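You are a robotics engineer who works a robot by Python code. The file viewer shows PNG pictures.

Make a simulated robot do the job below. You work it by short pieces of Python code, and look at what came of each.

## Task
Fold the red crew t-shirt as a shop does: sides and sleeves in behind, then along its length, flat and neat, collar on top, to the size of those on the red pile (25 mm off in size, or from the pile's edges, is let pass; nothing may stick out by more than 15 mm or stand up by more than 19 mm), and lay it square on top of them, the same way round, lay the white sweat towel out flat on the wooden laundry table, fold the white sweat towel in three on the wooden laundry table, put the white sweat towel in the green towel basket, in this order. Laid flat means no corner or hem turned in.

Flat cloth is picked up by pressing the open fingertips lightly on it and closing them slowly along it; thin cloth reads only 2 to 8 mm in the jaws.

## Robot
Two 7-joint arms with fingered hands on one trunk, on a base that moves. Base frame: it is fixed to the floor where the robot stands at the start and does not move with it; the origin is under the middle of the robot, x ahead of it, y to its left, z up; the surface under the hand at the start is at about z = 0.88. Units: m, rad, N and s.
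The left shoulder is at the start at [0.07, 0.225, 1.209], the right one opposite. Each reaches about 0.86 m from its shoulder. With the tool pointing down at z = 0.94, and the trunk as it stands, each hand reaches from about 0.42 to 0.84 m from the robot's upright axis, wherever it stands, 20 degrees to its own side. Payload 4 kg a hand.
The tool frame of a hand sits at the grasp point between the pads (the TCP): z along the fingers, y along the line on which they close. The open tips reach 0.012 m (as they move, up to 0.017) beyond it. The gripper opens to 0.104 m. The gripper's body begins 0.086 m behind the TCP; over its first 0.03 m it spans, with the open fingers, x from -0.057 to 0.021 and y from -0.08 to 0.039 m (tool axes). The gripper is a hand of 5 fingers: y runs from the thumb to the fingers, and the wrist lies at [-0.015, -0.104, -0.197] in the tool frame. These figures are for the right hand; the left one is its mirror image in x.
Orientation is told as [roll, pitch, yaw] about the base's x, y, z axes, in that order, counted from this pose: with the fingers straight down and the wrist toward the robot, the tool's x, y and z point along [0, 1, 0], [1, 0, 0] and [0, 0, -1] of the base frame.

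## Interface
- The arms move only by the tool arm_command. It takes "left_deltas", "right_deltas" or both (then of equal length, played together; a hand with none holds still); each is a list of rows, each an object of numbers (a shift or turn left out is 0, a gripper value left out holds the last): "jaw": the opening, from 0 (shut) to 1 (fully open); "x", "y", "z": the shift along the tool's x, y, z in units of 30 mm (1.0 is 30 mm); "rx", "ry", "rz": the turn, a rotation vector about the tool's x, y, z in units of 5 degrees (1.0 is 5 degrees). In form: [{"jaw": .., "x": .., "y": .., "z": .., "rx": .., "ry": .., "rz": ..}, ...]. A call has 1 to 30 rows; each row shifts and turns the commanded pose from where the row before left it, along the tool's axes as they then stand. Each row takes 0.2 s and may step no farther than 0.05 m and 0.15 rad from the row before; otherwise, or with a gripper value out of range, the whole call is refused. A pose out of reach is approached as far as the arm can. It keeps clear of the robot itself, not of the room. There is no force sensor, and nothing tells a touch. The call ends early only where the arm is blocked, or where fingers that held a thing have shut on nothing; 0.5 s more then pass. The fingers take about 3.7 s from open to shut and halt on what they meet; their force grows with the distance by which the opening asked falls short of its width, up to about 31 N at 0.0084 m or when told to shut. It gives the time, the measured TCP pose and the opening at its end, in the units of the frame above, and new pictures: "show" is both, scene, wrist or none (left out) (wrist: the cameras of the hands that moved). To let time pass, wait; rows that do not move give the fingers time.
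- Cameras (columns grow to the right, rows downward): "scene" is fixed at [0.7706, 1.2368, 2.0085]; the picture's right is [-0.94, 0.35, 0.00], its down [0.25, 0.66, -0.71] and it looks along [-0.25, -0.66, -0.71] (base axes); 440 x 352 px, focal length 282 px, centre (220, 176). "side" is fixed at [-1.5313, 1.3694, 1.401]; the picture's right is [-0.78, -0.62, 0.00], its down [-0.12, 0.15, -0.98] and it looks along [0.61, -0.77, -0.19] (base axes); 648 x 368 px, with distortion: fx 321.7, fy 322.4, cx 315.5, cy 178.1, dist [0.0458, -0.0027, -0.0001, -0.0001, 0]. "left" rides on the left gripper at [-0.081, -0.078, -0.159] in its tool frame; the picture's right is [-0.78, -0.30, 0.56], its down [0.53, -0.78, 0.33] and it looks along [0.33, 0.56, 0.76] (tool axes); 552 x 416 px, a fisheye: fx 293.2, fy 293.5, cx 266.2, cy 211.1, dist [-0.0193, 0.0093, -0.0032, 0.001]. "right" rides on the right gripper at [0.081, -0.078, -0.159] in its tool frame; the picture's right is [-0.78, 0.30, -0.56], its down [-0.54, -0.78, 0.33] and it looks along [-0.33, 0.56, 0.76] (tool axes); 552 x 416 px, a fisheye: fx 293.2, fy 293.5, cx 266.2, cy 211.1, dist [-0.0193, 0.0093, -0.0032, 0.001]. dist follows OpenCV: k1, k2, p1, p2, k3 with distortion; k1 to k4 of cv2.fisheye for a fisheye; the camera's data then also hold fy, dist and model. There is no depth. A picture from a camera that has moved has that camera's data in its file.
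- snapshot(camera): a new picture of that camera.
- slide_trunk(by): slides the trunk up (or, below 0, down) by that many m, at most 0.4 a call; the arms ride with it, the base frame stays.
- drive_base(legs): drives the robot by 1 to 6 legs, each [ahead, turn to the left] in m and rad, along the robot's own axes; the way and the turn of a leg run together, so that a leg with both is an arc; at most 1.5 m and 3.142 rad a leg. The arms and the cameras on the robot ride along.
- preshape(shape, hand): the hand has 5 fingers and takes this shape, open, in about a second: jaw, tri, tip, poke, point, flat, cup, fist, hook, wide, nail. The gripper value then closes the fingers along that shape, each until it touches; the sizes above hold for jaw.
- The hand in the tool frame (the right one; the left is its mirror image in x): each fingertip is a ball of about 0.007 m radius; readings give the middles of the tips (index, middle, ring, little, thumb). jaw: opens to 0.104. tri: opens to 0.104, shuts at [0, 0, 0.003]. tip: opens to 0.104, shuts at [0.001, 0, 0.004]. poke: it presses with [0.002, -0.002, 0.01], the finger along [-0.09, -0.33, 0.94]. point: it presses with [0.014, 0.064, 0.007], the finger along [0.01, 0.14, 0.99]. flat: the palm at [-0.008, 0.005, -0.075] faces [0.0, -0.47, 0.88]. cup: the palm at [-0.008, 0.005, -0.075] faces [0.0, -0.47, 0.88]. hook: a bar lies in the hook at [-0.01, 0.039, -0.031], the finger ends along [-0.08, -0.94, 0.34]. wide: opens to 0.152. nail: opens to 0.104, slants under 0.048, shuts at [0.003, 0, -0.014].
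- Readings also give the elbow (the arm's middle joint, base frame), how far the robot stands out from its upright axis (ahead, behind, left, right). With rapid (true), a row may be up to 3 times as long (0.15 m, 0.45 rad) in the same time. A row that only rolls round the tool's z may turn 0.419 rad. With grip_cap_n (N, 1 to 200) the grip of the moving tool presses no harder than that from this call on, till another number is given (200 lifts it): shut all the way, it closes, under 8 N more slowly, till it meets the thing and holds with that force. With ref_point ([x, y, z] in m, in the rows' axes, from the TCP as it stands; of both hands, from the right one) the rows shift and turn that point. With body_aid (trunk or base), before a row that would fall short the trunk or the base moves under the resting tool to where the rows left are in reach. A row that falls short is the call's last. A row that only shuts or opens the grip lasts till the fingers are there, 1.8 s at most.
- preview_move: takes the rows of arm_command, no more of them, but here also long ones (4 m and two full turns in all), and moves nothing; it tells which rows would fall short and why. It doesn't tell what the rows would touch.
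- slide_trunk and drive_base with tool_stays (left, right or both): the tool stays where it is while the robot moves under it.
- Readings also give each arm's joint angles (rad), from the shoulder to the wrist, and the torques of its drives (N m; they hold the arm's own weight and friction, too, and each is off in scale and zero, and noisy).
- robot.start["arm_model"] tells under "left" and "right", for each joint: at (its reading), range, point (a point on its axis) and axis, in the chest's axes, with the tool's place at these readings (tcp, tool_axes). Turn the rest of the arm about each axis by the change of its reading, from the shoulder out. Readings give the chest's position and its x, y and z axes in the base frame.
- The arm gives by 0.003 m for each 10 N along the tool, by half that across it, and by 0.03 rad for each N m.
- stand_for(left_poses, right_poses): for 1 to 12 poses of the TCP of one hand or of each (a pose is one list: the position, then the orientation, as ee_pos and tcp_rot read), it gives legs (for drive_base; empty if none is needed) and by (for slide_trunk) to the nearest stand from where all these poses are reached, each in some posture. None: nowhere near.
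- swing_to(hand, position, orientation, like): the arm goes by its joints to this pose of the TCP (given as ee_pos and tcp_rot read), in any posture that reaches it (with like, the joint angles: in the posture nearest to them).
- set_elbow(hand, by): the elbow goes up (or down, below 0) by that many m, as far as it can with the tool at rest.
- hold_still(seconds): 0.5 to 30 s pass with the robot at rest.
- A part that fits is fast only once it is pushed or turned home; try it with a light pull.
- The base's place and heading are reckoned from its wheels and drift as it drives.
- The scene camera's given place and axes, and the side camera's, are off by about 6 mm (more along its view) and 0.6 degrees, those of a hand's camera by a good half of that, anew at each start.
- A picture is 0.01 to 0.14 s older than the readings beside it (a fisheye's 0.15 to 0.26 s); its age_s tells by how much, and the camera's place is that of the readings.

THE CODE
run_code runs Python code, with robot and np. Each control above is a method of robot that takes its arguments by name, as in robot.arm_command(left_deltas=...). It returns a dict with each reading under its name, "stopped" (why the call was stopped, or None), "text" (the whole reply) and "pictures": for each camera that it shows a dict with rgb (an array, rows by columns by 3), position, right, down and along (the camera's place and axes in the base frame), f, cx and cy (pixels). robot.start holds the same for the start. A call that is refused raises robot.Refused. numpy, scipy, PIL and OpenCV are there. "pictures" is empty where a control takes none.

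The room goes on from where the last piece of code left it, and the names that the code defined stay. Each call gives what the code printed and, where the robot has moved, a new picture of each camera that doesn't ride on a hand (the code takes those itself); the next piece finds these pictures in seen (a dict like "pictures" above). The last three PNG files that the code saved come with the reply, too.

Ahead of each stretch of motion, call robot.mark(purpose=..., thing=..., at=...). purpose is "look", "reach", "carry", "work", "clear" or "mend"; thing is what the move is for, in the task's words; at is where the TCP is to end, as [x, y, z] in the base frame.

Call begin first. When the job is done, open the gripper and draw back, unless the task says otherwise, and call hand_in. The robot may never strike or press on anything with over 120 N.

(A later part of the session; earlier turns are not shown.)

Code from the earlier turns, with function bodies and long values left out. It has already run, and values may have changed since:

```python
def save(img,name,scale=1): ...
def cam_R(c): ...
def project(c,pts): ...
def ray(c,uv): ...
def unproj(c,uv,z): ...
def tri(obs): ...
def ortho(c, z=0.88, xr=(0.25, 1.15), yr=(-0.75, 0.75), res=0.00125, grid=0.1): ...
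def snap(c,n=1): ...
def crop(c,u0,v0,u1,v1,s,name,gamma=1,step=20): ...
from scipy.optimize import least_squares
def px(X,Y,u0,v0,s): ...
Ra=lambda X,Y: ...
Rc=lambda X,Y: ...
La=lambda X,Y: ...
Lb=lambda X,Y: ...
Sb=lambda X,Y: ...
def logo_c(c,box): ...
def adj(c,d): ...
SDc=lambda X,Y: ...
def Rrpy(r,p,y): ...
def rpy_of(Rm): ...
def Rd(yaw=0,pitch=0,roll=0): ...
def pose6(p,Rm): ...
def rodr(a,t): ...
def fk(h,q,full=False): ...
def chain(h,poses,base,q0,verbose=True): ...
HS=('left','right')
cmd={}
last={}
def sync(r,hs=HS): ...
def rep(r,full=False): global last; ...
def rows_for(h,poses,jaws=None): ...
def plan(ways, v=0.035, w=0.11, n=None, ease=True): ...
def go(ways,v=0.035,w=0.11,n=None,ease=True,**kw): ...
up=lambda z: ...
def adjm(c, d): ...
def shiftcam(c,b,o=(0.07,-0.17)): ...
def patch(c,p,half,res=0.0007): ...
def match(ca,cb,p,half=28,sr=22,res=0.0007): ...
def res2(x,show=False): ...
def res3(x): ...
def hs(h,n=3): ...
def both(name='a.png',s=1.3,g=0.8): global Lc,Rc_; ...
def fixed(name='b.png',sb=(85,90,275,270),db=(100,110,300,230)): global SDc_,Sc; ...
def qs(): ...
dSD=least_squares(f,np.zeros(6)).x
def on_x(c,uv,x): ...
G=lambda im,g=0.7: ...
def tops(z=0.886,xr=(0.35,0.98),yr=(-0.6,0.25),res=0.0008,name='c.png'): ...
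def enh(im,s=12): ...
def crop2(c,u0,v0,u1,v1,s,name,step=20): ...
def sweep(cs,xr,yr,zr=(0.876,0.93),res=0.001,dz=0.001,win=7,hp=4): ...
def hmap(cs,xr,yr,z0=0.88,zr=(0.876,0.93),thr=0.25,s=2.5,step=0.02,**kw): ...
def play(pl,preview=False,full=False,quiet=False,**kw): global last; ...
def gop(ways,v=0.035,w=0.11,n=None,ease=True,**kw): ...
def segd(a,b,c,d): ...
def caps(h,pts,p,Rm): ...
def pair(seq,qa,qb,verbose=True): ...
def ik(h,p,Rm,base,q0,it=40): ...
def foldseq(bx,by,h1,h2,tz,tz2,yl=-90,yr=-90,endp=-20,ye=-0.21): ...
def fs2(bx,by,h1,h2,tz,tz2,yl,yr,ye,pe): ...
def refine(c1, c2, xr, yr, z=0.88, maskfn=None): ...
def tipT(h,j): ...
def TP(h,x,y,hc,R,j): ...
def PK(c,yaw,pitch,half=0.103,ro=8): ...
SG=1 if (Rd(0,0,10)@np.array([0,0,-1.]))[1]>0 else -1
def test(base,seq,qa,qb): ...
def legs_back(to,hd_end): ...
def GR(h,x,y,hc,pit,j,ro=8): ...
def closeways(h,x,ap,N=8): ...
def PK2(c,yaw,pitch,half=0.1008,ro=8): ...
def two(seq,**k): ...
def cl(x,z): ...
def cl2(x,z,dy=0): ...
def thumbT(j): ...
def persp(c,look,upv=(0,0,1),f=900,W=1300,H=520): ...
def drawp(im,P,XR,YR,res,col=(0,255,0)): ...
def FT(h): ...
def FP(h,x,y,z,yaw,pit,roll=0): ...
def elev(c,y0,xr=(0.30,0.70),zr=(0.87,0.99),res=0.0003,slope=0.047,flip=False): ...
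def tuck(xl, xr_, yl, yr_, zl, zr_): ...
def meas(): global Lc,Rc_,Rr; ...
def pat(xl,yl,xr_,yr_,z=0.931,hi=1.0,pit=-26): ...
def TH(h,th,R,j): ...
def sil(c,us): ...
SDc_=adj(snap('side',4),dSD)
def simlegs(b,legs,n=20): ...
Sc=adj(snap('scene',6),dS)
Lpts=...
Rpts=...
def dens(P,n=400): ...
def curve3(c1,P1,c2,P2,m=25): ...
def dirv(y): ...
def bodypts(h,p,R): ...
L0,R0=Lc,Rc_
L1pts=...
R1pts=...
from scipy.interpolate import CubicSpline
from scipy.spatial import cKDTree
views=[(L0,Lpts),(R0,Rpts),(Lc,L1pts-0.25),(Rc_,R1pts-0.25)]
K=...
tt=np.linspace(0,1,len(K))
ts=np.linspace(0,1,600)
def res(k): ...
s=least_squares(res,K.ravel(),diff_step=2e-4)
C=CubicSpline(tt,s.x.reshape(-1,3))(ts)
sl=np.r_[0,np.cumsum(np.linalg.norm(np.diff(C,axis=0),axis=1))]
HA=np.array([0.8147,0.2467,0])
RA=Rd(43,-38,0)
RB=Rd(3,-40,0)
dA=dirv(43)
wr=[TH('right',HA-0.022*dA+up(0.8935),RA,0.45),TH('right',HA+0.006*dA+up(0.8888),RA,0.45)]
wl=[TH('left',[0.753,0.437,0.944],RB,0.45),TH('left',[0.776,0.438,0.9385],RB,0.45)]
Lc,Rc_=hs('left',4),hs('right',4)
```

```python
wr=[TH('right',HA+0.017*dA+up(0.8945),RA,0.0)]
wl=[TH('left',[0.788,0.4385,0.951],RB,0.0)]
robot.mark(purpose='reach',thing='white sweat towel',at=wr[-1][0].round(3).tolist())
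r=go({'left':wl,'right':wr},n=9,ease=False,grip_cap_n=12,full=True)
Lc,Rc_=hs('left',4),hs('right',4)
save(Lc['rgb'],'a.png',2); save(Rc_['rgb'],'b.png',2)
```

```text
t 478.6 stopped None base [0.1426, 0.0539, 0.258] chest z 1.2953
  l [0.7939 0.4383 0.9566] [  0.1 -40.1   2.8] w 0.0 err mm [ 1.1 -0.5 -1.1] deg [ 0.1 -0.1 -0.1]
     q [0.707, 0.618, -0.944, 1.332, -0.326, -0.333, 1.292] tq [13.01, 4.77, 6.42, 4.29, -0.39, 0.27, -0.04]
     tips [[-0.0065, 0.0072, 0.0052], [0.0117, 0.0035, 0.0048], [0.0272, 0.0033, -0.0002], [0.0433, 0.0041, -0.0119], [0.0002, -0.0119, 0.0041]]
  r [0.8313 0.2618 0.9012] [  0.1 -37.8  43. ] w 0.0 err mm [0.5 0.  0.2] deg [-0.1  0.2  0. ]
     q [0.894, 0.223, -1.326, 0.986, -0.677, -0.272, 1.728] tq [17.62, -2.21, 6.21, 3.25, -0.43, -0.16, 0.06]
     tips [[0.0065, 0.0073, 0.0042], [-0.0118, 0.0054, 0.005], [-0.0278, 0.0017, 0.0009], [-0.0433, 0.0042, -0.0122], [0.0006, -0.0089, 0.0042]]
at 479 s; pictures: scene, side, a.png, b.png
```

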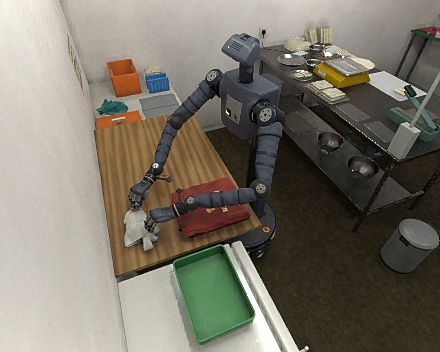

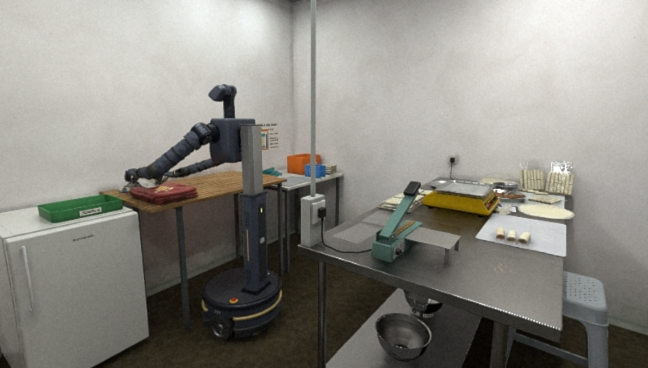

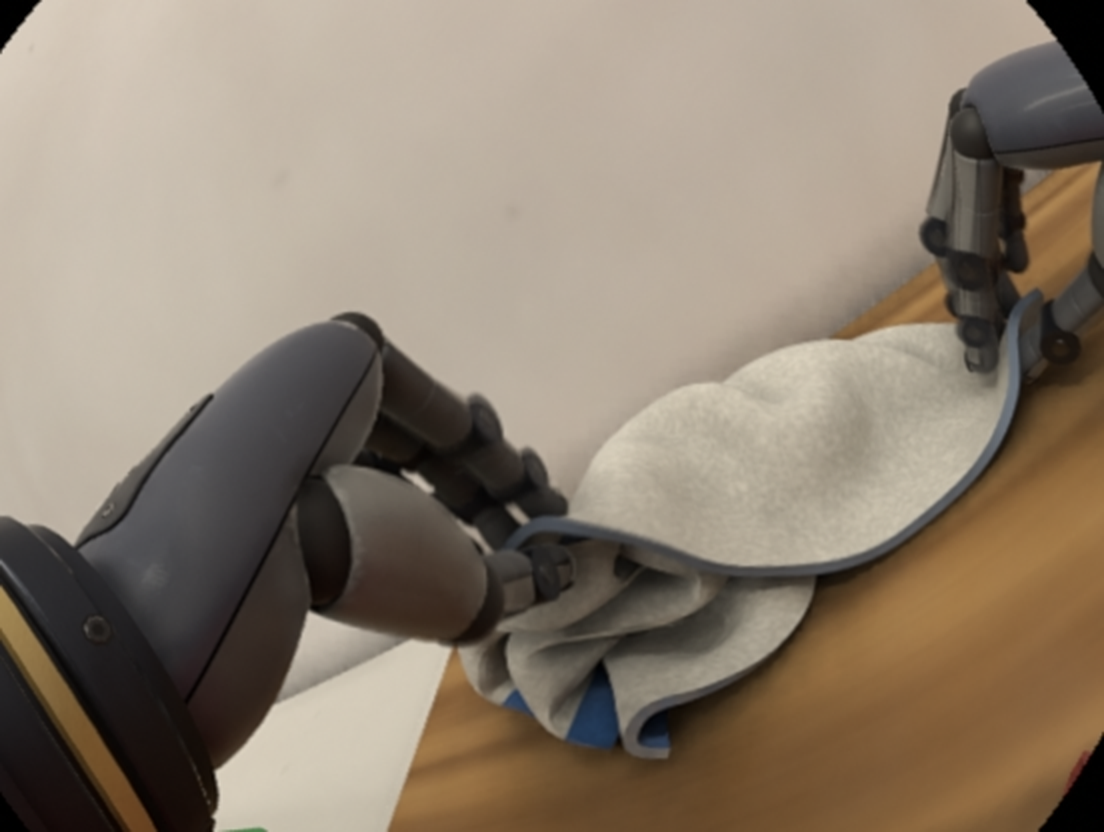

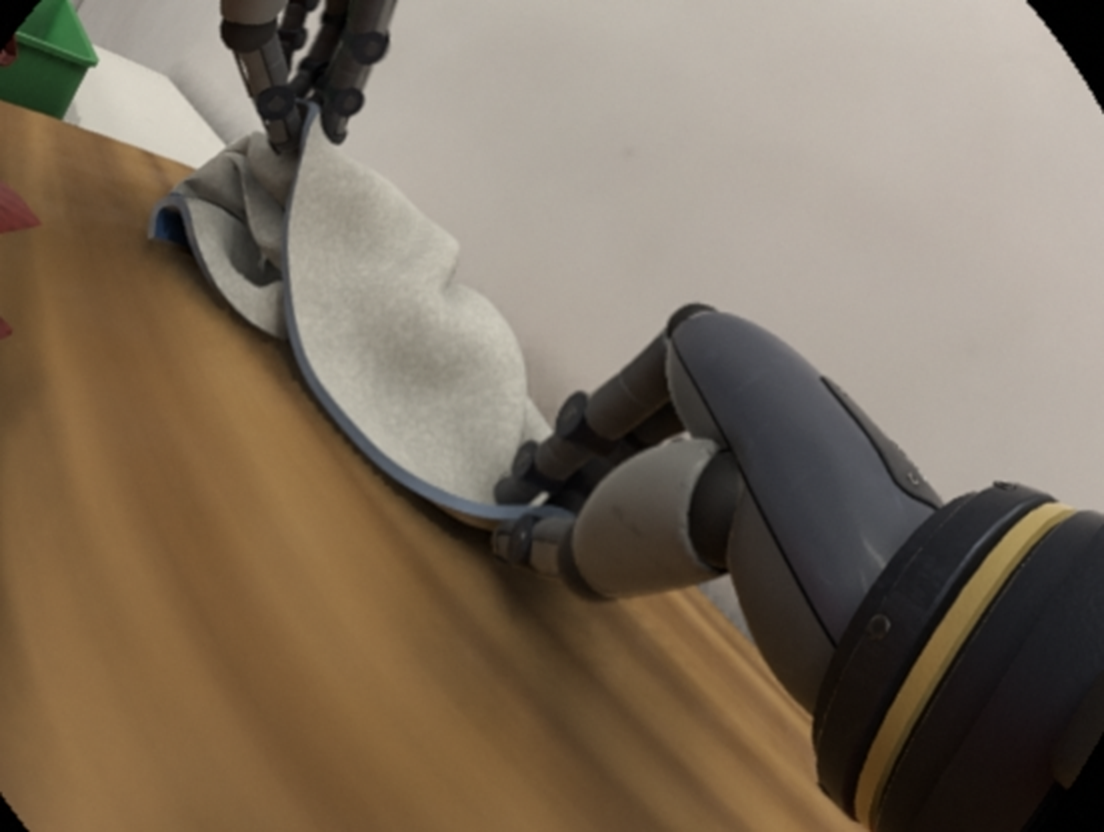

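```python
def T2(c,yaw,pitch,half=0.114,toe=0,ro=0,j=0.0):
    a=np.radians(yaw); t=np.array([-np.sin(a),np.cos(a),0]); c=np.array(c,float)
    return (c+half*t,Rd(yaw-toe,pitch,SG*ro),j),(c-half*t,Rd(yaw+toe,pitch,-SG*ro),j)
def W2(ps): return {'left':[p[0] for p in ps],'right':[p[1] for p in ps]}
def chk(ps,b=None,qa=None,qb=None):
    b=b or last['robot x, y, heading']+[last['chest position'][2]]
    qa=last['left_joint angles'] if qa is None else qa; qb=last['right_joint angles'] if qb is None else qb
    for l,r_ in ps:
        qa,ea,A=ik('left',l[0],l[1],b,qa); qb,eb,B=ik('right',r_[0],r_[1],b,qb)
        print(((l[0]+r_[0])/2).round(3),'L',qa.round(2),'%.3f'%ea,A[3].round(2),'R',qb.round(2),'%.3f'%eb,B[3].round(2))
    return qa,qb
ps=[T2((0.812,0.335,1.02),10,-40,0.105,toe=10),T2((0.82,0.24,1.17),5,-45,0.112,toe=5),T2((0.82,0.10,1.33),0,-52,0.114,toe=3),T2((0.82,0.0,1.43),0,-58,0.114,toe=3)]
chk(ps); pr=go(W2(ps),v=0.03,preview=True); print(SG)
```

```text
[0.812 0.335 1.02 ] L [ 0.87  0.75 -1.08  1.47 -0.07 -0.38  1.2 ] 0.000 [0.29 0.54 1.14] R [ 0.93  0.27 -1.24  1.42 -0.33 -0.97  1.38] 0.000 [ 0.54 -0.15  1.11]
[0.82 0.24 1.17] L [ 1.09  0.66 -1.09  1.69  0.11 -0.73  1.08] 0.000 [0.34 0.53 1.18] R [ 0.95  0.44 -0.97  1.83 -0.22 -1.28  1.11] 0.000 [ 0.55 -0.2   1.13]
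[0.82 0.1  1.33] L [ 1.38  0.36 -1.09  1.68  0.17 -1.    1.05] 0.000 [0.43 0.47 1.25] R [ 1.15  0.77 -0.79  2.08  0.07 -1.42  1.01] 0.000 [ 0.55 -0.3   1.21]
[0.82 0.   1.43] L [ 1.69  0.14 -1.26  1.51  0.18 -1.1   1.24] 0.000 [0.46 0.4  1.34] R [ 1.32  1.07 -0.73  2.06  0.34 -1.22  0.96] 0.000 [ 0.5  -0.38  1.27]
25 rows: every row is in reach
-1
at 479 s; pictures: scene, side
```

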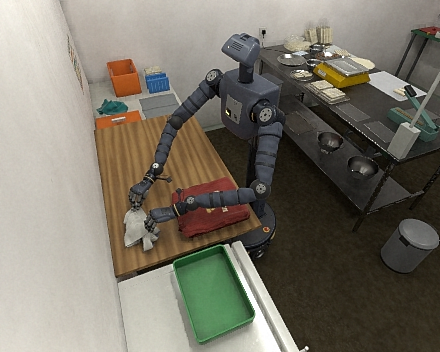

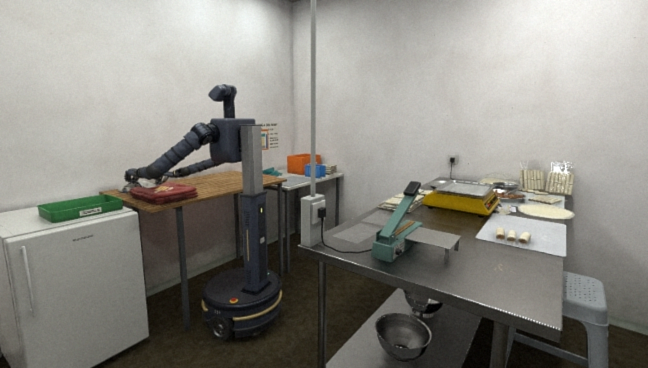

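```python
ps=[T2((0.815,0.335,1.02),10,-40,0.105,toe=10),T2((0.83,0.25,1.17),5,-45,0.112,toe=5),T2((0.83,0.13,1.32),0,-52,0.114,toe=3)]
robot.mark(purpose='carry',thing='white sweat towel',at=[0.83,0.13,1.32])
r=go(W2(ps),v=0.03,full=True)
both('a.png'); fixed('b.png',sb=(60,60,230,260),db=(70,60,260,220))
```

```text
t 483.4 stopped None base [0.1426, 0.0539, 0.258] chest z 1.2947
  l [0.8306 0.2401 1.3185] [  0.3 -51.7  -3.7] w 0.0 err mm [ 0.6 -3.9 -1.5] deg [ 0.2  0.3 -0.5]
     q [1.41, 0.424, -1.152, 1.637, 0.199, -0.902, 1.086] tq [16.18, 3.99, 9.28, -1.16, -1.6, -0.55, -0.29]
     tips [[-0.0065, 0.0064, 0.0046], [0.0108, 0.0025, 0.0051], [0.0266, 0.0, 0.0002], [0.0414, 0.0008, -0.0114], [-0.0002, -0.0113, 0.0044]]
  r [0.8306 0.0167 1.3198] [  0.1 -51.8   3.4] w 0.0 err mm [ 0.6  0.7 -0.2] deg [0.1 0.2 0.5]
     q [1.354, 0.787, -1.089, 2.012, 0.082, -1.41, 1.204] tq [15.56, 3.58, 8.41, -1.0, -1.59, -0.66, -0.17]
     tips [[0.0045, 0.004, 0.0041], [-0.0117, 0.0035, 0.0051], [-0.028, 0.0002, 0.0011], [-0.0415, 0.0022, -0.0115], [-0.0018, -0.0091, 0.0039]]
at 484 s; pictures: scene, side, a.png, b.png
```

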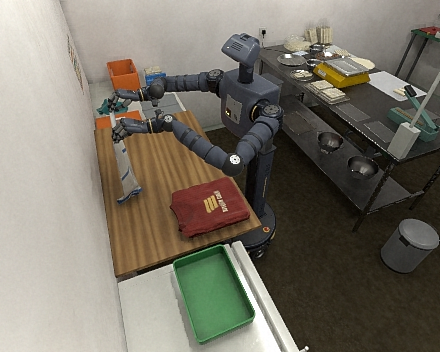

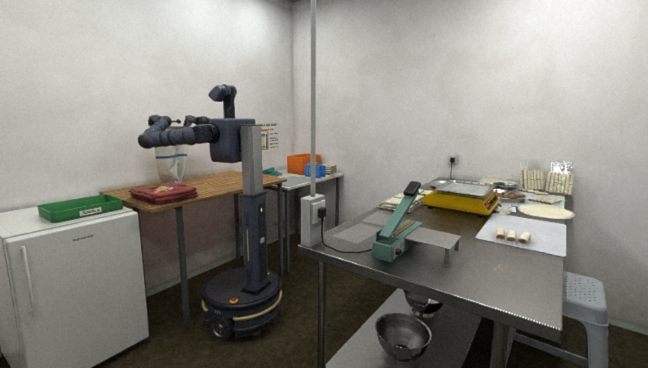

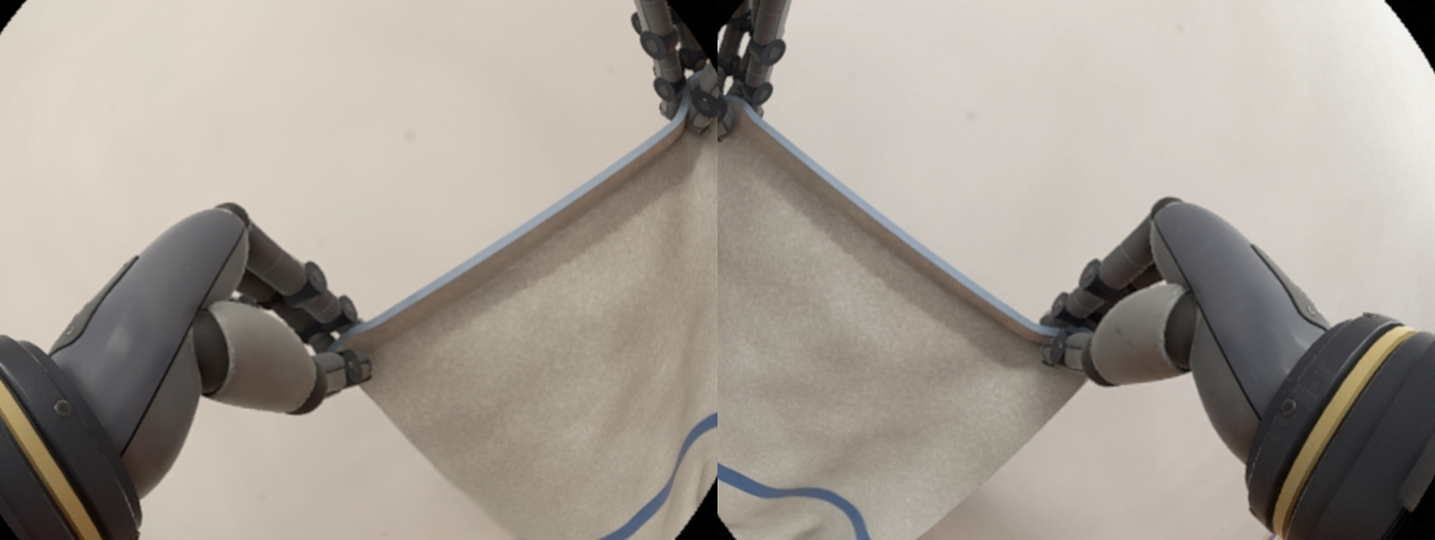

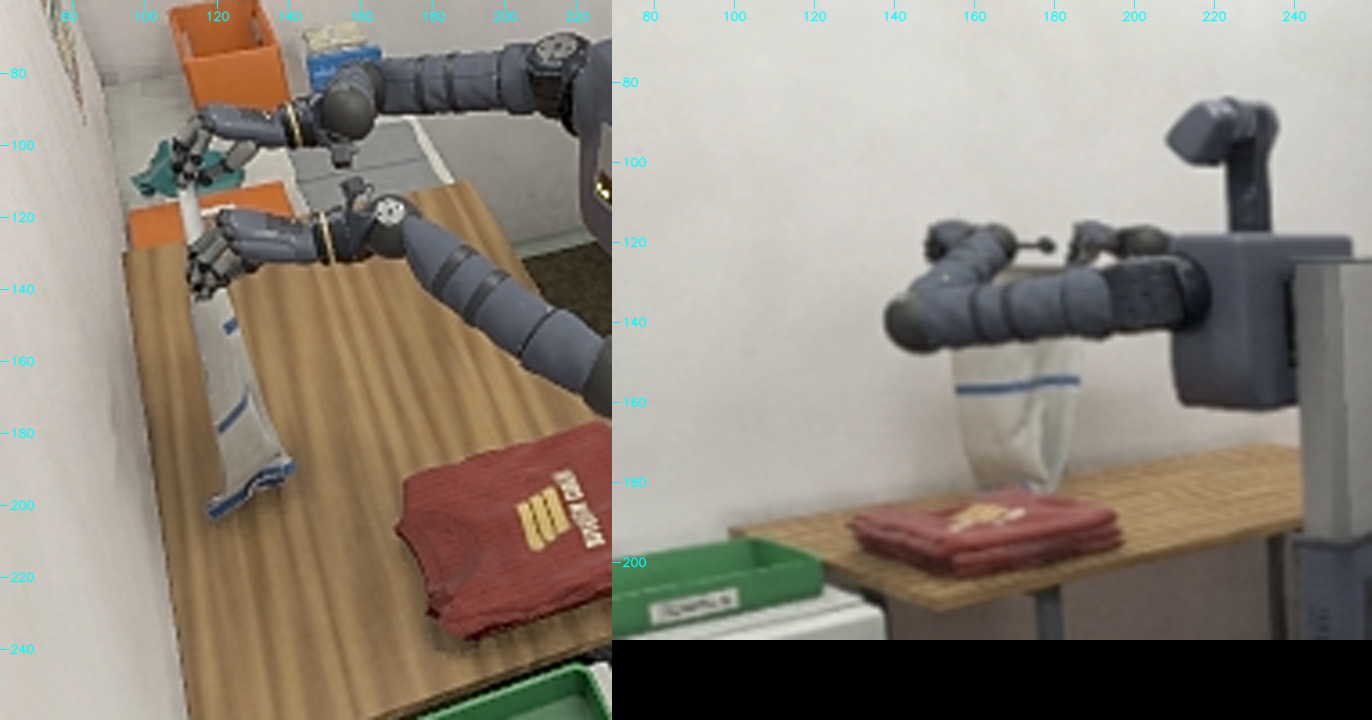

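```python
ps=[T2((0.835,0.06,1.38),0,-55,0.1095,toe=3),T2((0.84,-0.06,1.44),0,-58,0.1095,toe=3)]
robot.mark(purpose='carry',thing='white sweat towel',at=[0.84,-0.06,1.44])
r=gop(W2(ps),v=0.025,full=True)
both('a.png'); fixed('b.png',sb=(60,40,230,240),db=(90,70,260,220))
```

```text
12 rows: every row is in reach
t 487.7 stopped None base [0.1426, 0.0539, 0.258] chest z 1.2945
  l [0.8415 0.0479 1.4387] [  0.6 -57.9  -3.4] w 0.0 err mm [ 1.5 -1.6 -1.3] deg [0.3 0.1 0.1]
     q [1.752, -0.073, -1.288, 1.262, 0.171, -1.061, 1.258] tq [15.83, 3.47, 7.54, -0.53, -1.14, 0.01, -0.13]
     tips [[-0.0065, 0.0064, 0.0046], [0.0108, 0.0025, 0.0051], [0.0266, 0.0, 0.0002], [0.0414, 0.0008, -0.0114], [-0.0002, -0.0113, 0.0044]]
  r [ 0.8414 -0.1702  1.4401] [  0.3 -57.9   2.8] w 0.0 err mm [ 1.4 -0.7  0.1] deg [0.1 0.1 0.1]
     q [1.463, 1.241, -0.897, 1.953, 0.459, -1.011, 0.984] tq [11.43, 0.5, 7.98, -0.95, -1.04, 0.47, 0.0]
     tips [[0.0045, 0.004, 0.0041], [-0.0117, 0.0035, 0.0051], [-0.028, 0.0002, 0.0011], [-0.0415, 0.0022, -0.0115], [-0.0018, -0.0091, 0.0039]]
at 489 s; pictures: scene, side, a.png, b.png
```

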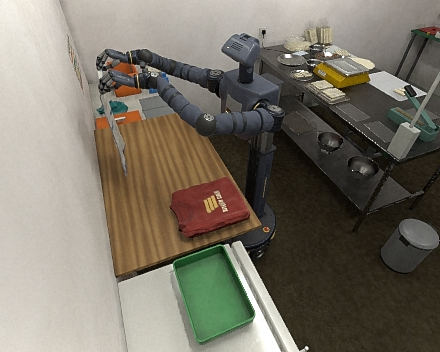

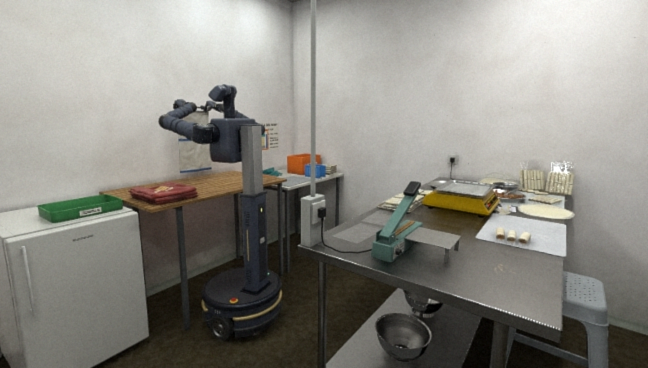

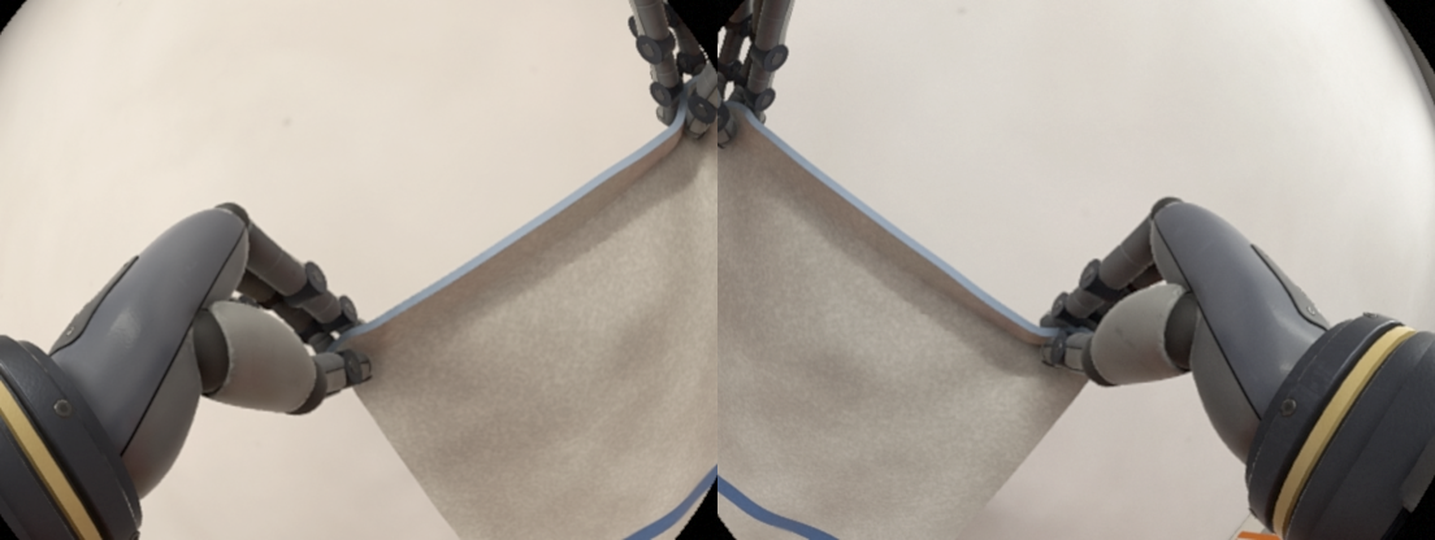

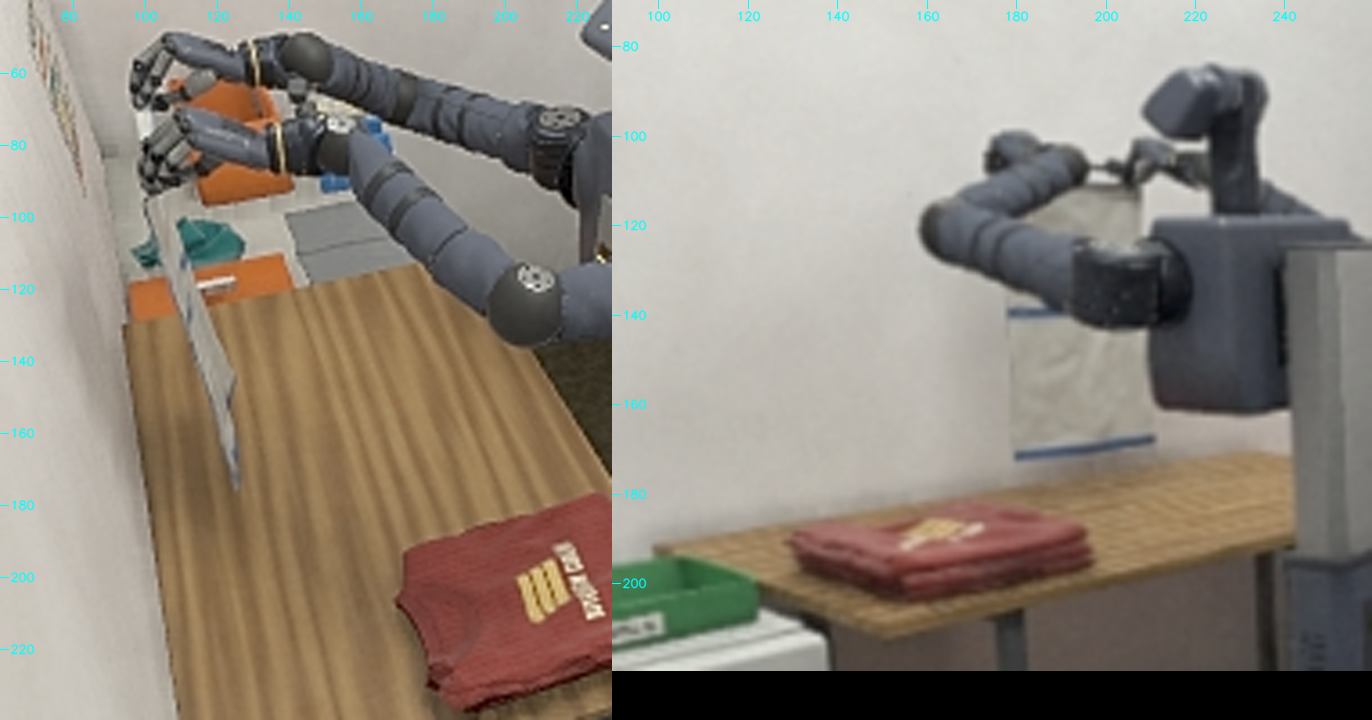

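```python
SD=adj(SDc_,dSD)
print(tri([(SD,(179.5,172.5)),(Sc,(125.5,176))]))
def unx(c,uv,x):
    d=ray(c,uv)[0]; p=np.array(c['position']); return p+d*(x-p[0])/d[0]
for uv in [(179.5,172.5),(211,168.5),(178,140),(207,110.5)]: print(uv,unx(SD,uv,0.845).round(3))
print(project(SD,np.array([0.8414,-0.1702,1.44])),project(Sc,np.array([0.8415,0.0479,1.4387])))
```

```text
(array([0.85727844, 0.05903955, 0.95866804]), [array([-0.3,  0.3]), array([-0. , -0.5])])
(179.5, 172.5) [0.845 0.064 0.963]
(211, 168.5) [ 0.845 -0.216  0.959]
(178, 140) [0.845 0.054 1.214]
(207, 110.5) [ 0.845 -0.215  1.439]
[202.31641607 110.25375062] [101.94815307  90.7791144 ]
at 489 s; pictures: none, as the robot has not moved
```

```python
yc=-0.06
lay=[T2((0.905,yc,1.385),0,-60,0.109,toe=3),T2((0.70,yc,1.18),0,-55,0.109,toe=3),T2((0.5,yc,0.99),0,-48,0.109,toe=3),T2((0.375,yc,0.899),0,-40,0.109,toe=3)]
for b in [(0.05,0.0,0,1.295),(0.0,0.0,0,1.295),(0.03,-0.06,0,1.295),(0.03,-0.06,0,1.2)]:
    print(b); qa,qb=chk(lay,b)
    chk([T2((0.37,yc,0.892),0,-15,0.109,toe=3),T2((0.52,yc,1.0),0,0,0.109),T2((0.67,yc,0.905),0,25,0.109),T2((0.84,yc,0.892),0,10,0.109)],b,qa,qb)
```

```text
(0.05, 0.0, 0, 1.295)
[ 0.905 -0.06   1.385] L [ 1.63  0.18 -1.31  0.92 -0.01 -0.69  1.32] 0.000 [0.45 0.26 1.32] R [ 1.49  0.4  -1.04  1.06  0.08 -0.57  1.03] 0.000 [ 0.43 -0.34  1.28]
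[ 0.7  -0.06  1.18] L [ 0.99  0.48 -1.17  1.92 -0.4  -1.23  1.31] 0.000 [0.38 0.36 1.14] R [ 0.86  0.79 -0.98  2.03 -0.31 -1.    1.31] 0.000 [ 0.31 -0.45  1.14]
[ 0.5  -0.06  0.99] L [ 0.17  0.49 -1.14  2.17 -1.04 -1.21  1.32] 0.000 [0.18 0.36 1.  ] R [ 0.12  0.91 -1.05  2.29 -0.98 -1.12  1.6 ] 0.000 [ 0.16 -0.48  1.08]
[ 0.375 -0.06   0.899] L [-0.22  0.5  -1.17  2.11 -1.34 -1.18  1.47] 0.000 [0.06 0.37 1.  ] R [-0.23  0.91 -1.13  2.23 -1.3  -1.17  1.76] 0.000 [ 0.08 -0.47  1.08]
[ 0.37  -0.06   0.892] L [-0.27  0.35 -0.93  2.29 -0.73 -1.28  0.92] 0.000 [0.05 0.32 0.99] R [-0.13  0.92 -0.99  2.43 -0.54 -1.23  1.33] 0.000 [ 0.1  -0.48  1.08]
[ 0.52 -0.06  1.  ] L [ 0.31 -0.03 -0.55  2.11 -0.21 -1.83  0.46] 0.000 [0.24 0.2  0.99] R [ 1.02  0.92 -1.31  2.24  0.58 -1.44  1.3 ] 0.000 [ 0.31 -0.48  1.19]
[ 0.67  -0.06   0.905] L [ 1.    0.1  -0.95  0.96  0.67 -1.46  0.66] 0.000 [0.4  0.24 1.13] R [ 1.17  0.45 -1.37  1.11  1.11 -1.26  0.67] 0.000 [ 0.4  -0.35  1.18]
[ 0.84  -0.06   0.892] L [ 1.23 -0.12 -1.26  0.25  0.91 -0.82  0.49] 0.050 [0.43 0.17 1.19] R [ 1.25  0.06 -1.33  0.25  1.14 -0.79  0.27] 0.034 [ 0.43 -0.22  1.19]
(0.0, 0.0, 0, 1.295)
[ 0.905 -0.06   1.385] L [ 1.7  -0.06 -1.4   0.36  0.01 -0.37  1.4 ] 0.002 [0.39 0.18 1.34] R [ 1.59  0.22 -1.09  0.62  0.1  -0.33  1.01] 0.000 [ 0.4  -0.28  1.31]
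[ 0.7  -0.06  1.18] L [ 1.12  0.46 -1.26  1.73 -0.35 -1.13  1.42] 0.000 [0.35 0.35 1.17] R [ 0.96  0.73 -1.05  1.84 -0.3  -0.9   1.36] 0.000 [ 0.29 -0.43  1.16]
[ 0.5  -0.06  0.99] L [ 0.34  0.49 -1.17  2.07 -0.91 -1.21  1.38] 0.000 [0.18 0.37 1.02] R [ 0.29  0.88 -1.08  2.18 -0.87 -1.07  1.61] 0.000 [ 0.14 -0.47  1.08]
[ 0.375 -0.06   0.899] L [-0.09  0.48 -1.14  2.07 -1.2  -1.15  1.44] 0.000 [0.05 0.36 0.99] R [-0.11  0.89 -1.09  2.19 -1.15 -1.11  1.72] 0.000 [ 0.06 -0.47  1.07]
[ 0.37  -0.06   0.892] L [-0.14  0.32 -0.87  2.22 -0.59 -1.28  0.88] 0.000 [0.04 0.31 0.98] R [ 0.03  0.9  -0.98  2.35 -0.38 -1.2   1.28] 0.000 [ 0.09 -0.47  1.08]
[ 0.52 -0.06  1.  ] L [ 0.91  0.43 -1.13  1.95  0.42 -1.66  1.17] 0.000 [0.32 0.35 1.11] R [ 1.02  0.84 -1.24  2.07  0.62 -1.39  1.18] 0.000 [ 0.27 -0.46  1.18]
[ 0.67  -0.06   0.905] L [ 1.23 -0.04 -1.29  0.46  1.05 -1.21  0.52] 0.001 [0.38 0.19 1.19] R [ 1.19  0.26 -1.26  0.72  1.09 -1.23  0.45] 0.000 [ 0.37 -0.29  1.18]
[ 0.84  -0.06   0.892] L [ 1.25 -0.1  -1.36  0.25  1.   -0.75  0.5 ] 0.090 [0.38 0.17 1.2 ] R [ 1.25  0.06 -1.32  0.25  1.12 -0.74  0.28] 0.076 [ 0.39 -0.23  1.2 ]
(0.03, -0.06, 0, 1.295)
[ 0.905 -0.06   1.385] L [ 1.61  0.25 -1.27  0.86  0.03 -0.55  1.26] 0.000 [0.42 0.23 1.31] R [ 1.56  0.23 -1.12  0.86 -0.   -0.55  1.15] 0.000 [ 0.43 -0.34  1.3 ]
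[ 0.7  -0.06  1.18] L [ 1.03  0.65 -1.19  1.92 -0.34 -1.11  1.39] 0.000 [0.34 0.35 1.16] R [ 0.95  0.61 -1.08  1.92 -0.35 -1.08  1.3 ] 0.000 [ 0.33 -0.46  1.14]
[ 0.5  -0.06  0.99] L [ 0.25  0.71 -1.15  2.21 -0.94 -1.19  1.47] 0.000 [0.17 0.37 1.04] R [ 0.21  0.69 -1.09  2.21 -0.95 -1.16  1.44] 0.000 [ 0.16 -0.48  1.04]
[ 0.375 -0.06   0.899] L [-0.16  0.7  -1.14  2.18 -1.25 -1.17  1.58] 0.000 [0.06 0.36 1.03] R [-0.18  0.69 -1.12  2.18 -1.25 -1.15  1.58] 0.000 [ 0.06 -0.48  1.03]
[ 0.37  -0.06   0.892] L [-0.17  0.6  -0.9   2.35 -0.55 -1.27  1.06] 0.000 [0.07 0.34 1.02] R [-0.17  0.6  -0.9   2.35 -0.55 -1.27  1.05] 0.000 [ 0.06 -0.46  1.02]
[ 0.52 -0.06  1.  ] L [ 1.    0.69 -1.26  2.13  0.53 -1.57  1.29] 0.000 [0.33 0.36 1.15] R [ 0.98  0.68 -1.24  2.13  0.53 -1.57  1.28] 0.000 [ 0.33 -0.48  1.15]
[ 0.67  -0.06   0.905] L [ 1.18  0.26 -1.34  0.91  1.06 -1.27  0.66] 0.000 [0.4  0.23 1.18] R [ 1.18  0.26 -1.33  0.91  1.06 -1.27  0.66] 0.000 [ 0.4  -0.35  1.18]
[ 0.84  -0.06   0.892] L [ 1.25 -0.03 -1.32  0.25  1.04 -0.78  0.38] 0.056 [0.41 0.14 1.19] R [ 1.25 -0.02 -1.37  0.25  1.09 -0.77  0.39] 0.056 [ 0.41 -0.26  1.2 ]
(0.03, -0.06, 0, 1.2)
[ 0.905 -0.06   1.385] L [ 1.81  0.15 -1.29  0.63  0.35 -0.49  0.99] 0.000 [0.42 0.2  1.28] R [ 1.77  0.14 -1.18  0.63  0.31 -0.51  0.93] 0.000 [ 0.42 -0.31  1.27]
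[ 0.7  -0.06  1.18] L [ 1.29  0.66 -1.2   1.96 -0.07 -1.19  1.31] 0.000 [0.36 0.35 1.13] R [ 1.22  0.64 -1.12  1.96 -0.09 -1.19  1.24] 0.000 [ 0.36 -0.47  1.11]
[ 0.5  -0.06  0.99] L [ 0.34  0.68 -1.02  2.44 -0.7  -1.32  1.18] 0.000 [0.2  0.36 0.95] R [ 0.33  0.67 -1.02  2.44 -0.7  -1.31  1.17] 0.000 [ 0.2  -0.48  0.95]
[ 0.375 -0.06   0.899] L [-0.21  0.68 -1.05  2.48 -1.11 -1.22  1.25] 0.001 [0.05 0.36 0.94] R [-0.21  0.68 -1.04  2.48 -1.11 -1.21  1.25] 0.001 [ 0.05 -0.48  0.94]
[ 0.37  -0.06   0.892] L [-0.27  0.22 -0.68  2.48 -0.54 -1.39  0.55] 0.035 [0.03 0.23 0.88] R [-0.3   0.18 -0.65  2.48 -0.55 -1.36  0.5 ] 0.035 [ 0.02 -0.33  0.88]
[ 0.52 -0.06  1.  ] L [ 0.44 -0.37 -0.15  2.18 -0.43 -1.98 -0.1 ] 0.005 [0.25 0.04 0.93] R [ 0.44 -0.37 -0.15  2.18 -0.43 -1.98 -0.1 ] 0.005 [ 0.25 -0.16  0.93]
[ 0.67  -0.06   0.905] L [ 1.07  0.18 -0.75  1.06  0.65 -1.67  0.53] 0.000 [0.39 0.21 1.06] R [ 1.07  0.17 -0.74  1.06  0.64 -1.68  0.52] 0.000 [ 0.39 -0.33  1.05]
[ 0.84  -0.06   0.892] L [ 1.36 -0.04 -1.06  0.25  0.87 -0.97  0.32] 0.038 [0.42 0.13 1.14] R [ 1.36 -0.04 -1.11  0.25  0.91 -0.96  0.32] 0.038 [ 0.42 -0.25  1.14]
at 489 s; pictures: none, as the robot has not moved
```

```python
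robot.mark(purpose='carry',thing='white sweat towel',at=[0.84,-0.06,1.44])
r=robot.drive_base(legs=[[-0.10,-0.258]],tool_stays='both'); sync(r); rep(r,True); print(r['text'][-200:])
yc=-0.045; h_=0.109
lay=[T2((0.895,yc,1.41),0,-60,h_,toe=3),T2((0.885,yc,1.37),0,-60,h_,toe=3),T2((0.84,yc,1.348),0,-59,h_,toe=3),T2((0.70,yc,1.21),0,-56,h_,toe=3),T2((0.52,yc,1.03),0,-50,h_,toe=3),T2((0.42,yc,0.93),0,-45,h_,toe=3)]
chk(lay); pr=go(W2(lay),v=0.03,preview=True)
```

```text
t 491.8 stopped None base [0.0435, 0.044, 0.006] chest z 1.294
  l [0.8426 0.0485 1.4387] [  0.1 -58.   -3.2] w 0.0 err mm [0. 0. 0.] deg [0. 0. 0.]
     q [1.724, 0.166, -1.283, 1.107, 0.157, -0.918, 1.199] tq [17.21, 1.75, 6.75, -0.03, -1.25, 0.1, -0.06]
     tips [[-0.0065, 0.0064, 0.0046], [0.0108, 0.0025, 0.0051], [0.0266, 0.0, 0.0002], [0.0414, 0.0008, -0.0114], [-0.0002, -0.0113, 0.0044]]
  r [ 0.8433 -0.1699  1.4396] [  0.  -57.7   3. ] w 0.0 err mm [0. 0. 0.] deg [0. 0. 0.]
     q [1.583, 0.59, -1.047, 1.306, 0.363, -0.735, 0.871] tq [20.07, 0.05, 7.65, 0.89, -0.79, 0.59, 0.01]
     tips [[0.0045, 0.004, 0.0041], [-0.0117, 0.0035, 0.0051], [-0.028, 0.0002, 0.0011], [-0.0415, 0.0022, -0.0115], [-0.0018, -0.0091, 0.0039]]
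 x, y, heading: [0.0435, 0.044, 0.006]
stands out: [0.82, 0.27, 0.34, 0.47]
chest position: [0.0439, 0.0409, 1.294]
chest axes: [[1.0, 0.0027, -0.0005], [-0.0027, 1.0, -0.0003], [0.0005, 0.0003, 1.0]]
[ 0.895 -0.045  1.41 ] L [ 1.7   0.09 -1.35  0.83  0.06 -0.69  1.32] 0.000 [0.44 0.28 1.34] R [ 1.53  0.46 -1.03  1.06  0.21 -0.56  0.92] 0.000 [ 0.42 -0.31  1.29]
[ 0.885 -0.045  1.37 ] L [ 1.62  0.14 -1.35  0.97 -0.04 -0.76  1.39] 0.000 [0.44 0.3  1.31] R [ 1.42  0.5  -0.99  1.18  0.09 -0.58  1.  ] 0.000 [ 0.41 -0.32  1.26]
[ 0.84  -0.045  1.348] L [ 1.54  0.25 -1.31  1.26 -0.06 -0.93  1.35] 0.000 [0.44 0.33 1.29] R [ 1.33  0.61 -0.96  1.44  0.07 -0.71  1.03] 0.000 [ 0.39 -0.35  1.24]
[ 0.7   -0.045  1.21 ] L [ 1.06  0.38 -1.17  1.87 -0.37 -1.27  1.27] 0.000 [0.39 0.38 1.15] R [ 0.87  0.87 -0.91  2.04 -0.22 -0.94  1.28] 0.000 [ 0.3  -0.42  1.16]
[ 0.52  -0.045  1.03 ] L [ 0.26  0.37 -1.11  2.15 -0.97 -1.23  1.2 ] 0.000 [0.2  0.37 0.99] R [ 0.18  1.02 -0.96  2.34 -0.87 -1.08  1.62] 0.000 [ 0.16 -0.45  1.11]
[ 0.42  -0.045  0.93 ] L [-0.11  0.38 -1.14  2.07 -1.31 -1.15  1.39] 0.000 [0.09 0.38 0.98] R [-0.17  1.   -1.03  2.25 -1.25 -1.12  1.83] 0.000 [ 0.09 -0.45  1.1 ]
27 rows: every row is in reach
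at 492 s; pictures: scene, side
```

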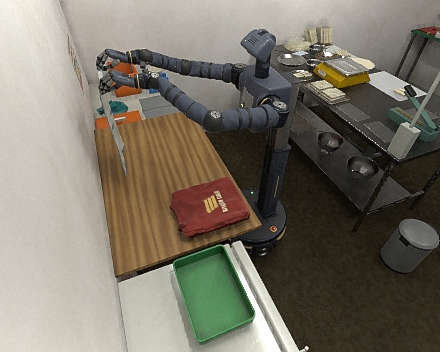

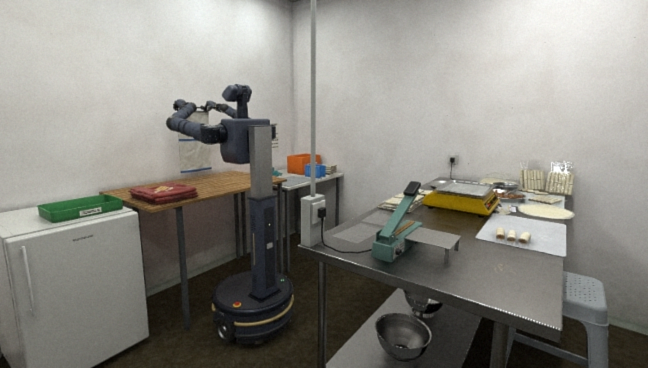

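```python
lay=[T2((0.872,yc,1.39),0,-59,h_,toe=3),T2((0.852,yc,1.358),0,-59,h_,toe=3),T2((0.81,yc,1.335),0,-58,h_,toe=3),T2((0.68,yc,1.205),0,-56,h_,toe=3),T2((0.58,yc,1.10),0,-52,h_,toe=3)]
robot.mark(purpose='work',thing='white sweat towel',at=[0.37,yc,0.9])
r=gop(W2(lay),v=0.022)
both('a.png'); fixed('b.png',sb=(80,60,250,240),db=(90,90,260,220))
```

```text
24 rows: every row is in reach
t 497.5 stopped None base [0.0435, 0.044, 0.006] chest z 1.2935
  l [0.5793 0.0631 1.1   ] [  0.2 -52.3  -3.1] w 0.0 err mm [-0.7 -0.9  0. ] deg [ 0.1 -0.3  0.1]
  r [ 0.5792 -0.1542  1.1001] [ -0.1 -52.    3.4] w 0.0 err mm [-0.8 -0.2  0.1] deg [-0.1  0.   0.3]
at 499 s; pictures: scene, side, a.png, b.png
```

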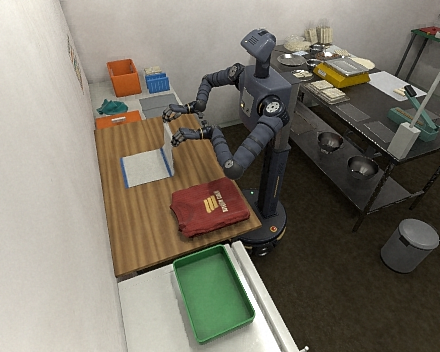

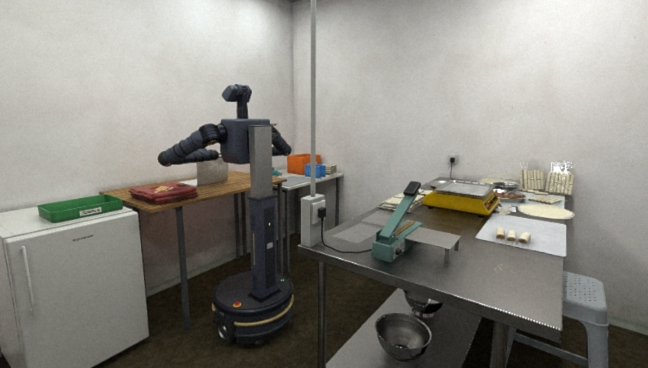

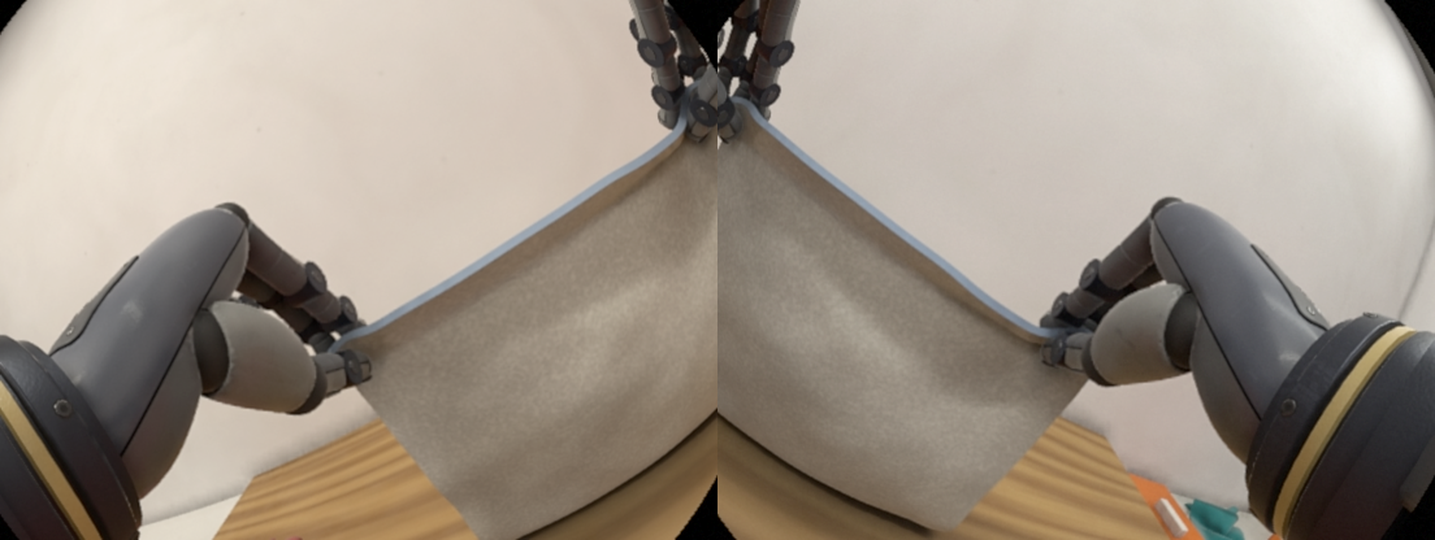

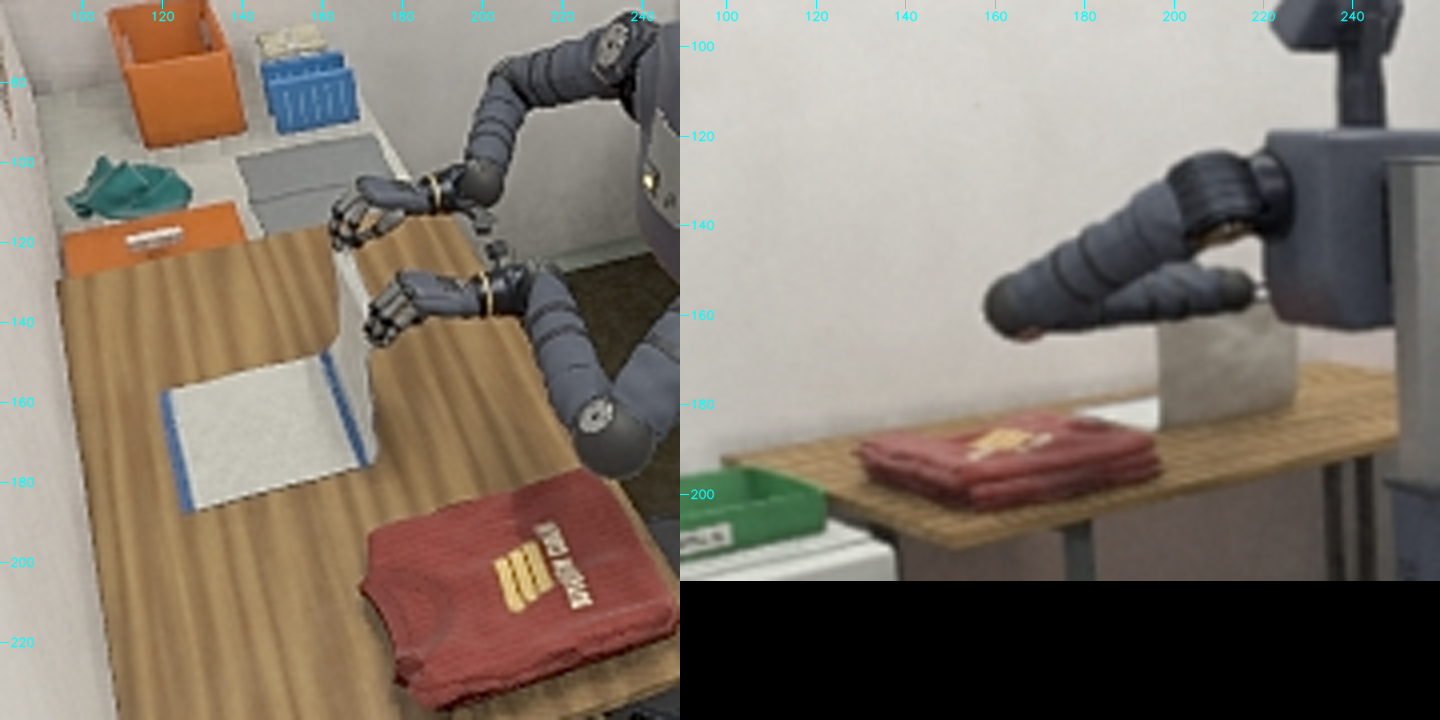

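```python
for uv in [(119.3,157),(124.8,187.7),(160.5,147),(170.5,176)]: print(unproj(Sc,uv,0.884).round(3))
print(project(Sc,np.array([cmd['left'][0],cmd['right'][0]])))
lay2=[T2((0.47,yc,0.985),0,-48,h_,toe=3),T2((0.405,yc,0.925),0,-44,h_,toe=3),T2((0.372,yc,0.899),0,-42,h_,toe=3)]
chk(lay2); pr=go(W2(lay2),v=0.022,preview=True)
for h,p in zip(HS,lay2[-1]): print(bodypts(h,p[0],p[1]), p[0]+p[1]@thumbT(0))
```

```text
[[ 0.878 -0.203  0.884]]
[[0.88  0.071 0.884]]
[[ 0.622 -0.21   0.884]]
[[0.624 0.071 0.884]]
[[173.42827384 143.56925759]
 [164.15034027 121.529207  ]]
[ 0.47  -0.045  0.985] L [ 0.17  0.42 -1.24  2.14 -1.11 -1.29  1.31] 0.000 [0.17 0.39 0.99] R [ 0.04  1.04 -1.05  2.33 -1.07 -1.13  1.73] 0.000 [ 0.13 -0.46  1.11]
[ 0.405 -0.045  0.925] L [-0.13  0.39 -1.16  2.08 -1.32 -1.17  1.39] 0.000 [0.08 0.38 0.98] R [-0.19  1.01 -1.05  2.26 -1.27 -1.14  1.83] 0.000 [ 0.09 -0.45  1.1 ]
[ 0.372 -0.045  0.899] L [-0.23  0.39 -1.16  2.04 -1.41 -1.14  1.46] 0.000 [0.05 0.38 0.99] R [-0.27  1.   -1.08  2.22 -1.35 -1.17  1.89] 0.000 [ 0.07 -0.45  1.1 ]
16 rows: every row is in reach
[[ 0.255  0.07   0.909]
 [ 0.258  0.127  0.909]
 [ 0.204 -0.008  0.965]
 [ 0.164  0.09   0.976]] [0.36739942 0.06424111 0.89216067]
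[[ 0.255 -0.16   0.909]
 [ 0.258 -0.217  0.909]
 [ 0.204 -0.082  0.965]
 [ 0.164 -0.18   0.976]] [ 0.36739942 -0.15424111  0.89216067]
at 499 s; pictures: scene, side
```

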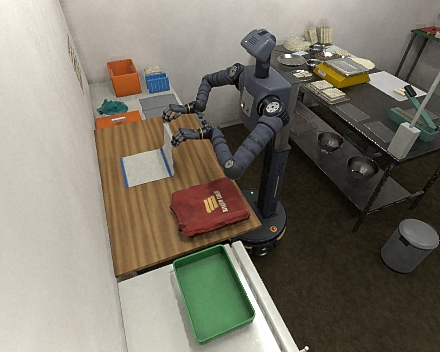

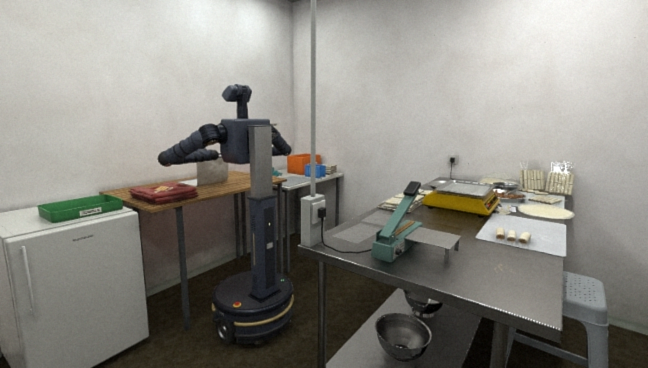

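```python
lay2=[T2((0.47,yc,0.985),0,-47,h_,toe=2),T2((0.405,yc,0.922),0,-41,h_,toe=1),T2((0.375,yc,0.898),0,-37,h_,toe=0)]
robot.mark(purpose='work',thing='white sweat towel',at=[0.375,yc,0.898])
r=gop(W2(lay2),v=0.022)
both('a.png'); fixed('b.png',sb=(100,90,250,220),db=(110,120,260,220))
```

```text
16 rows: every row is in reach
t 502.1 stopped None base [0.0435, 0.044, 0.006] chest z 1.2943
  l [0.3748 0.0626 0.8988] [  0.2 -37.5  -0.1] w 0.0 err mm [-0.2 -1.4  0.8] deg [ 0.1 -0.5 -0. ]
  r [ 0.3745 -0.1538  0.8987] [  0.2 -37.3   0.2] w 0.0 err mm [-0.5  0.2  0.7] deg [ 0.1 -0.3  0.3]
at 502 s; pictures: scene, side, a.png, b.png
```

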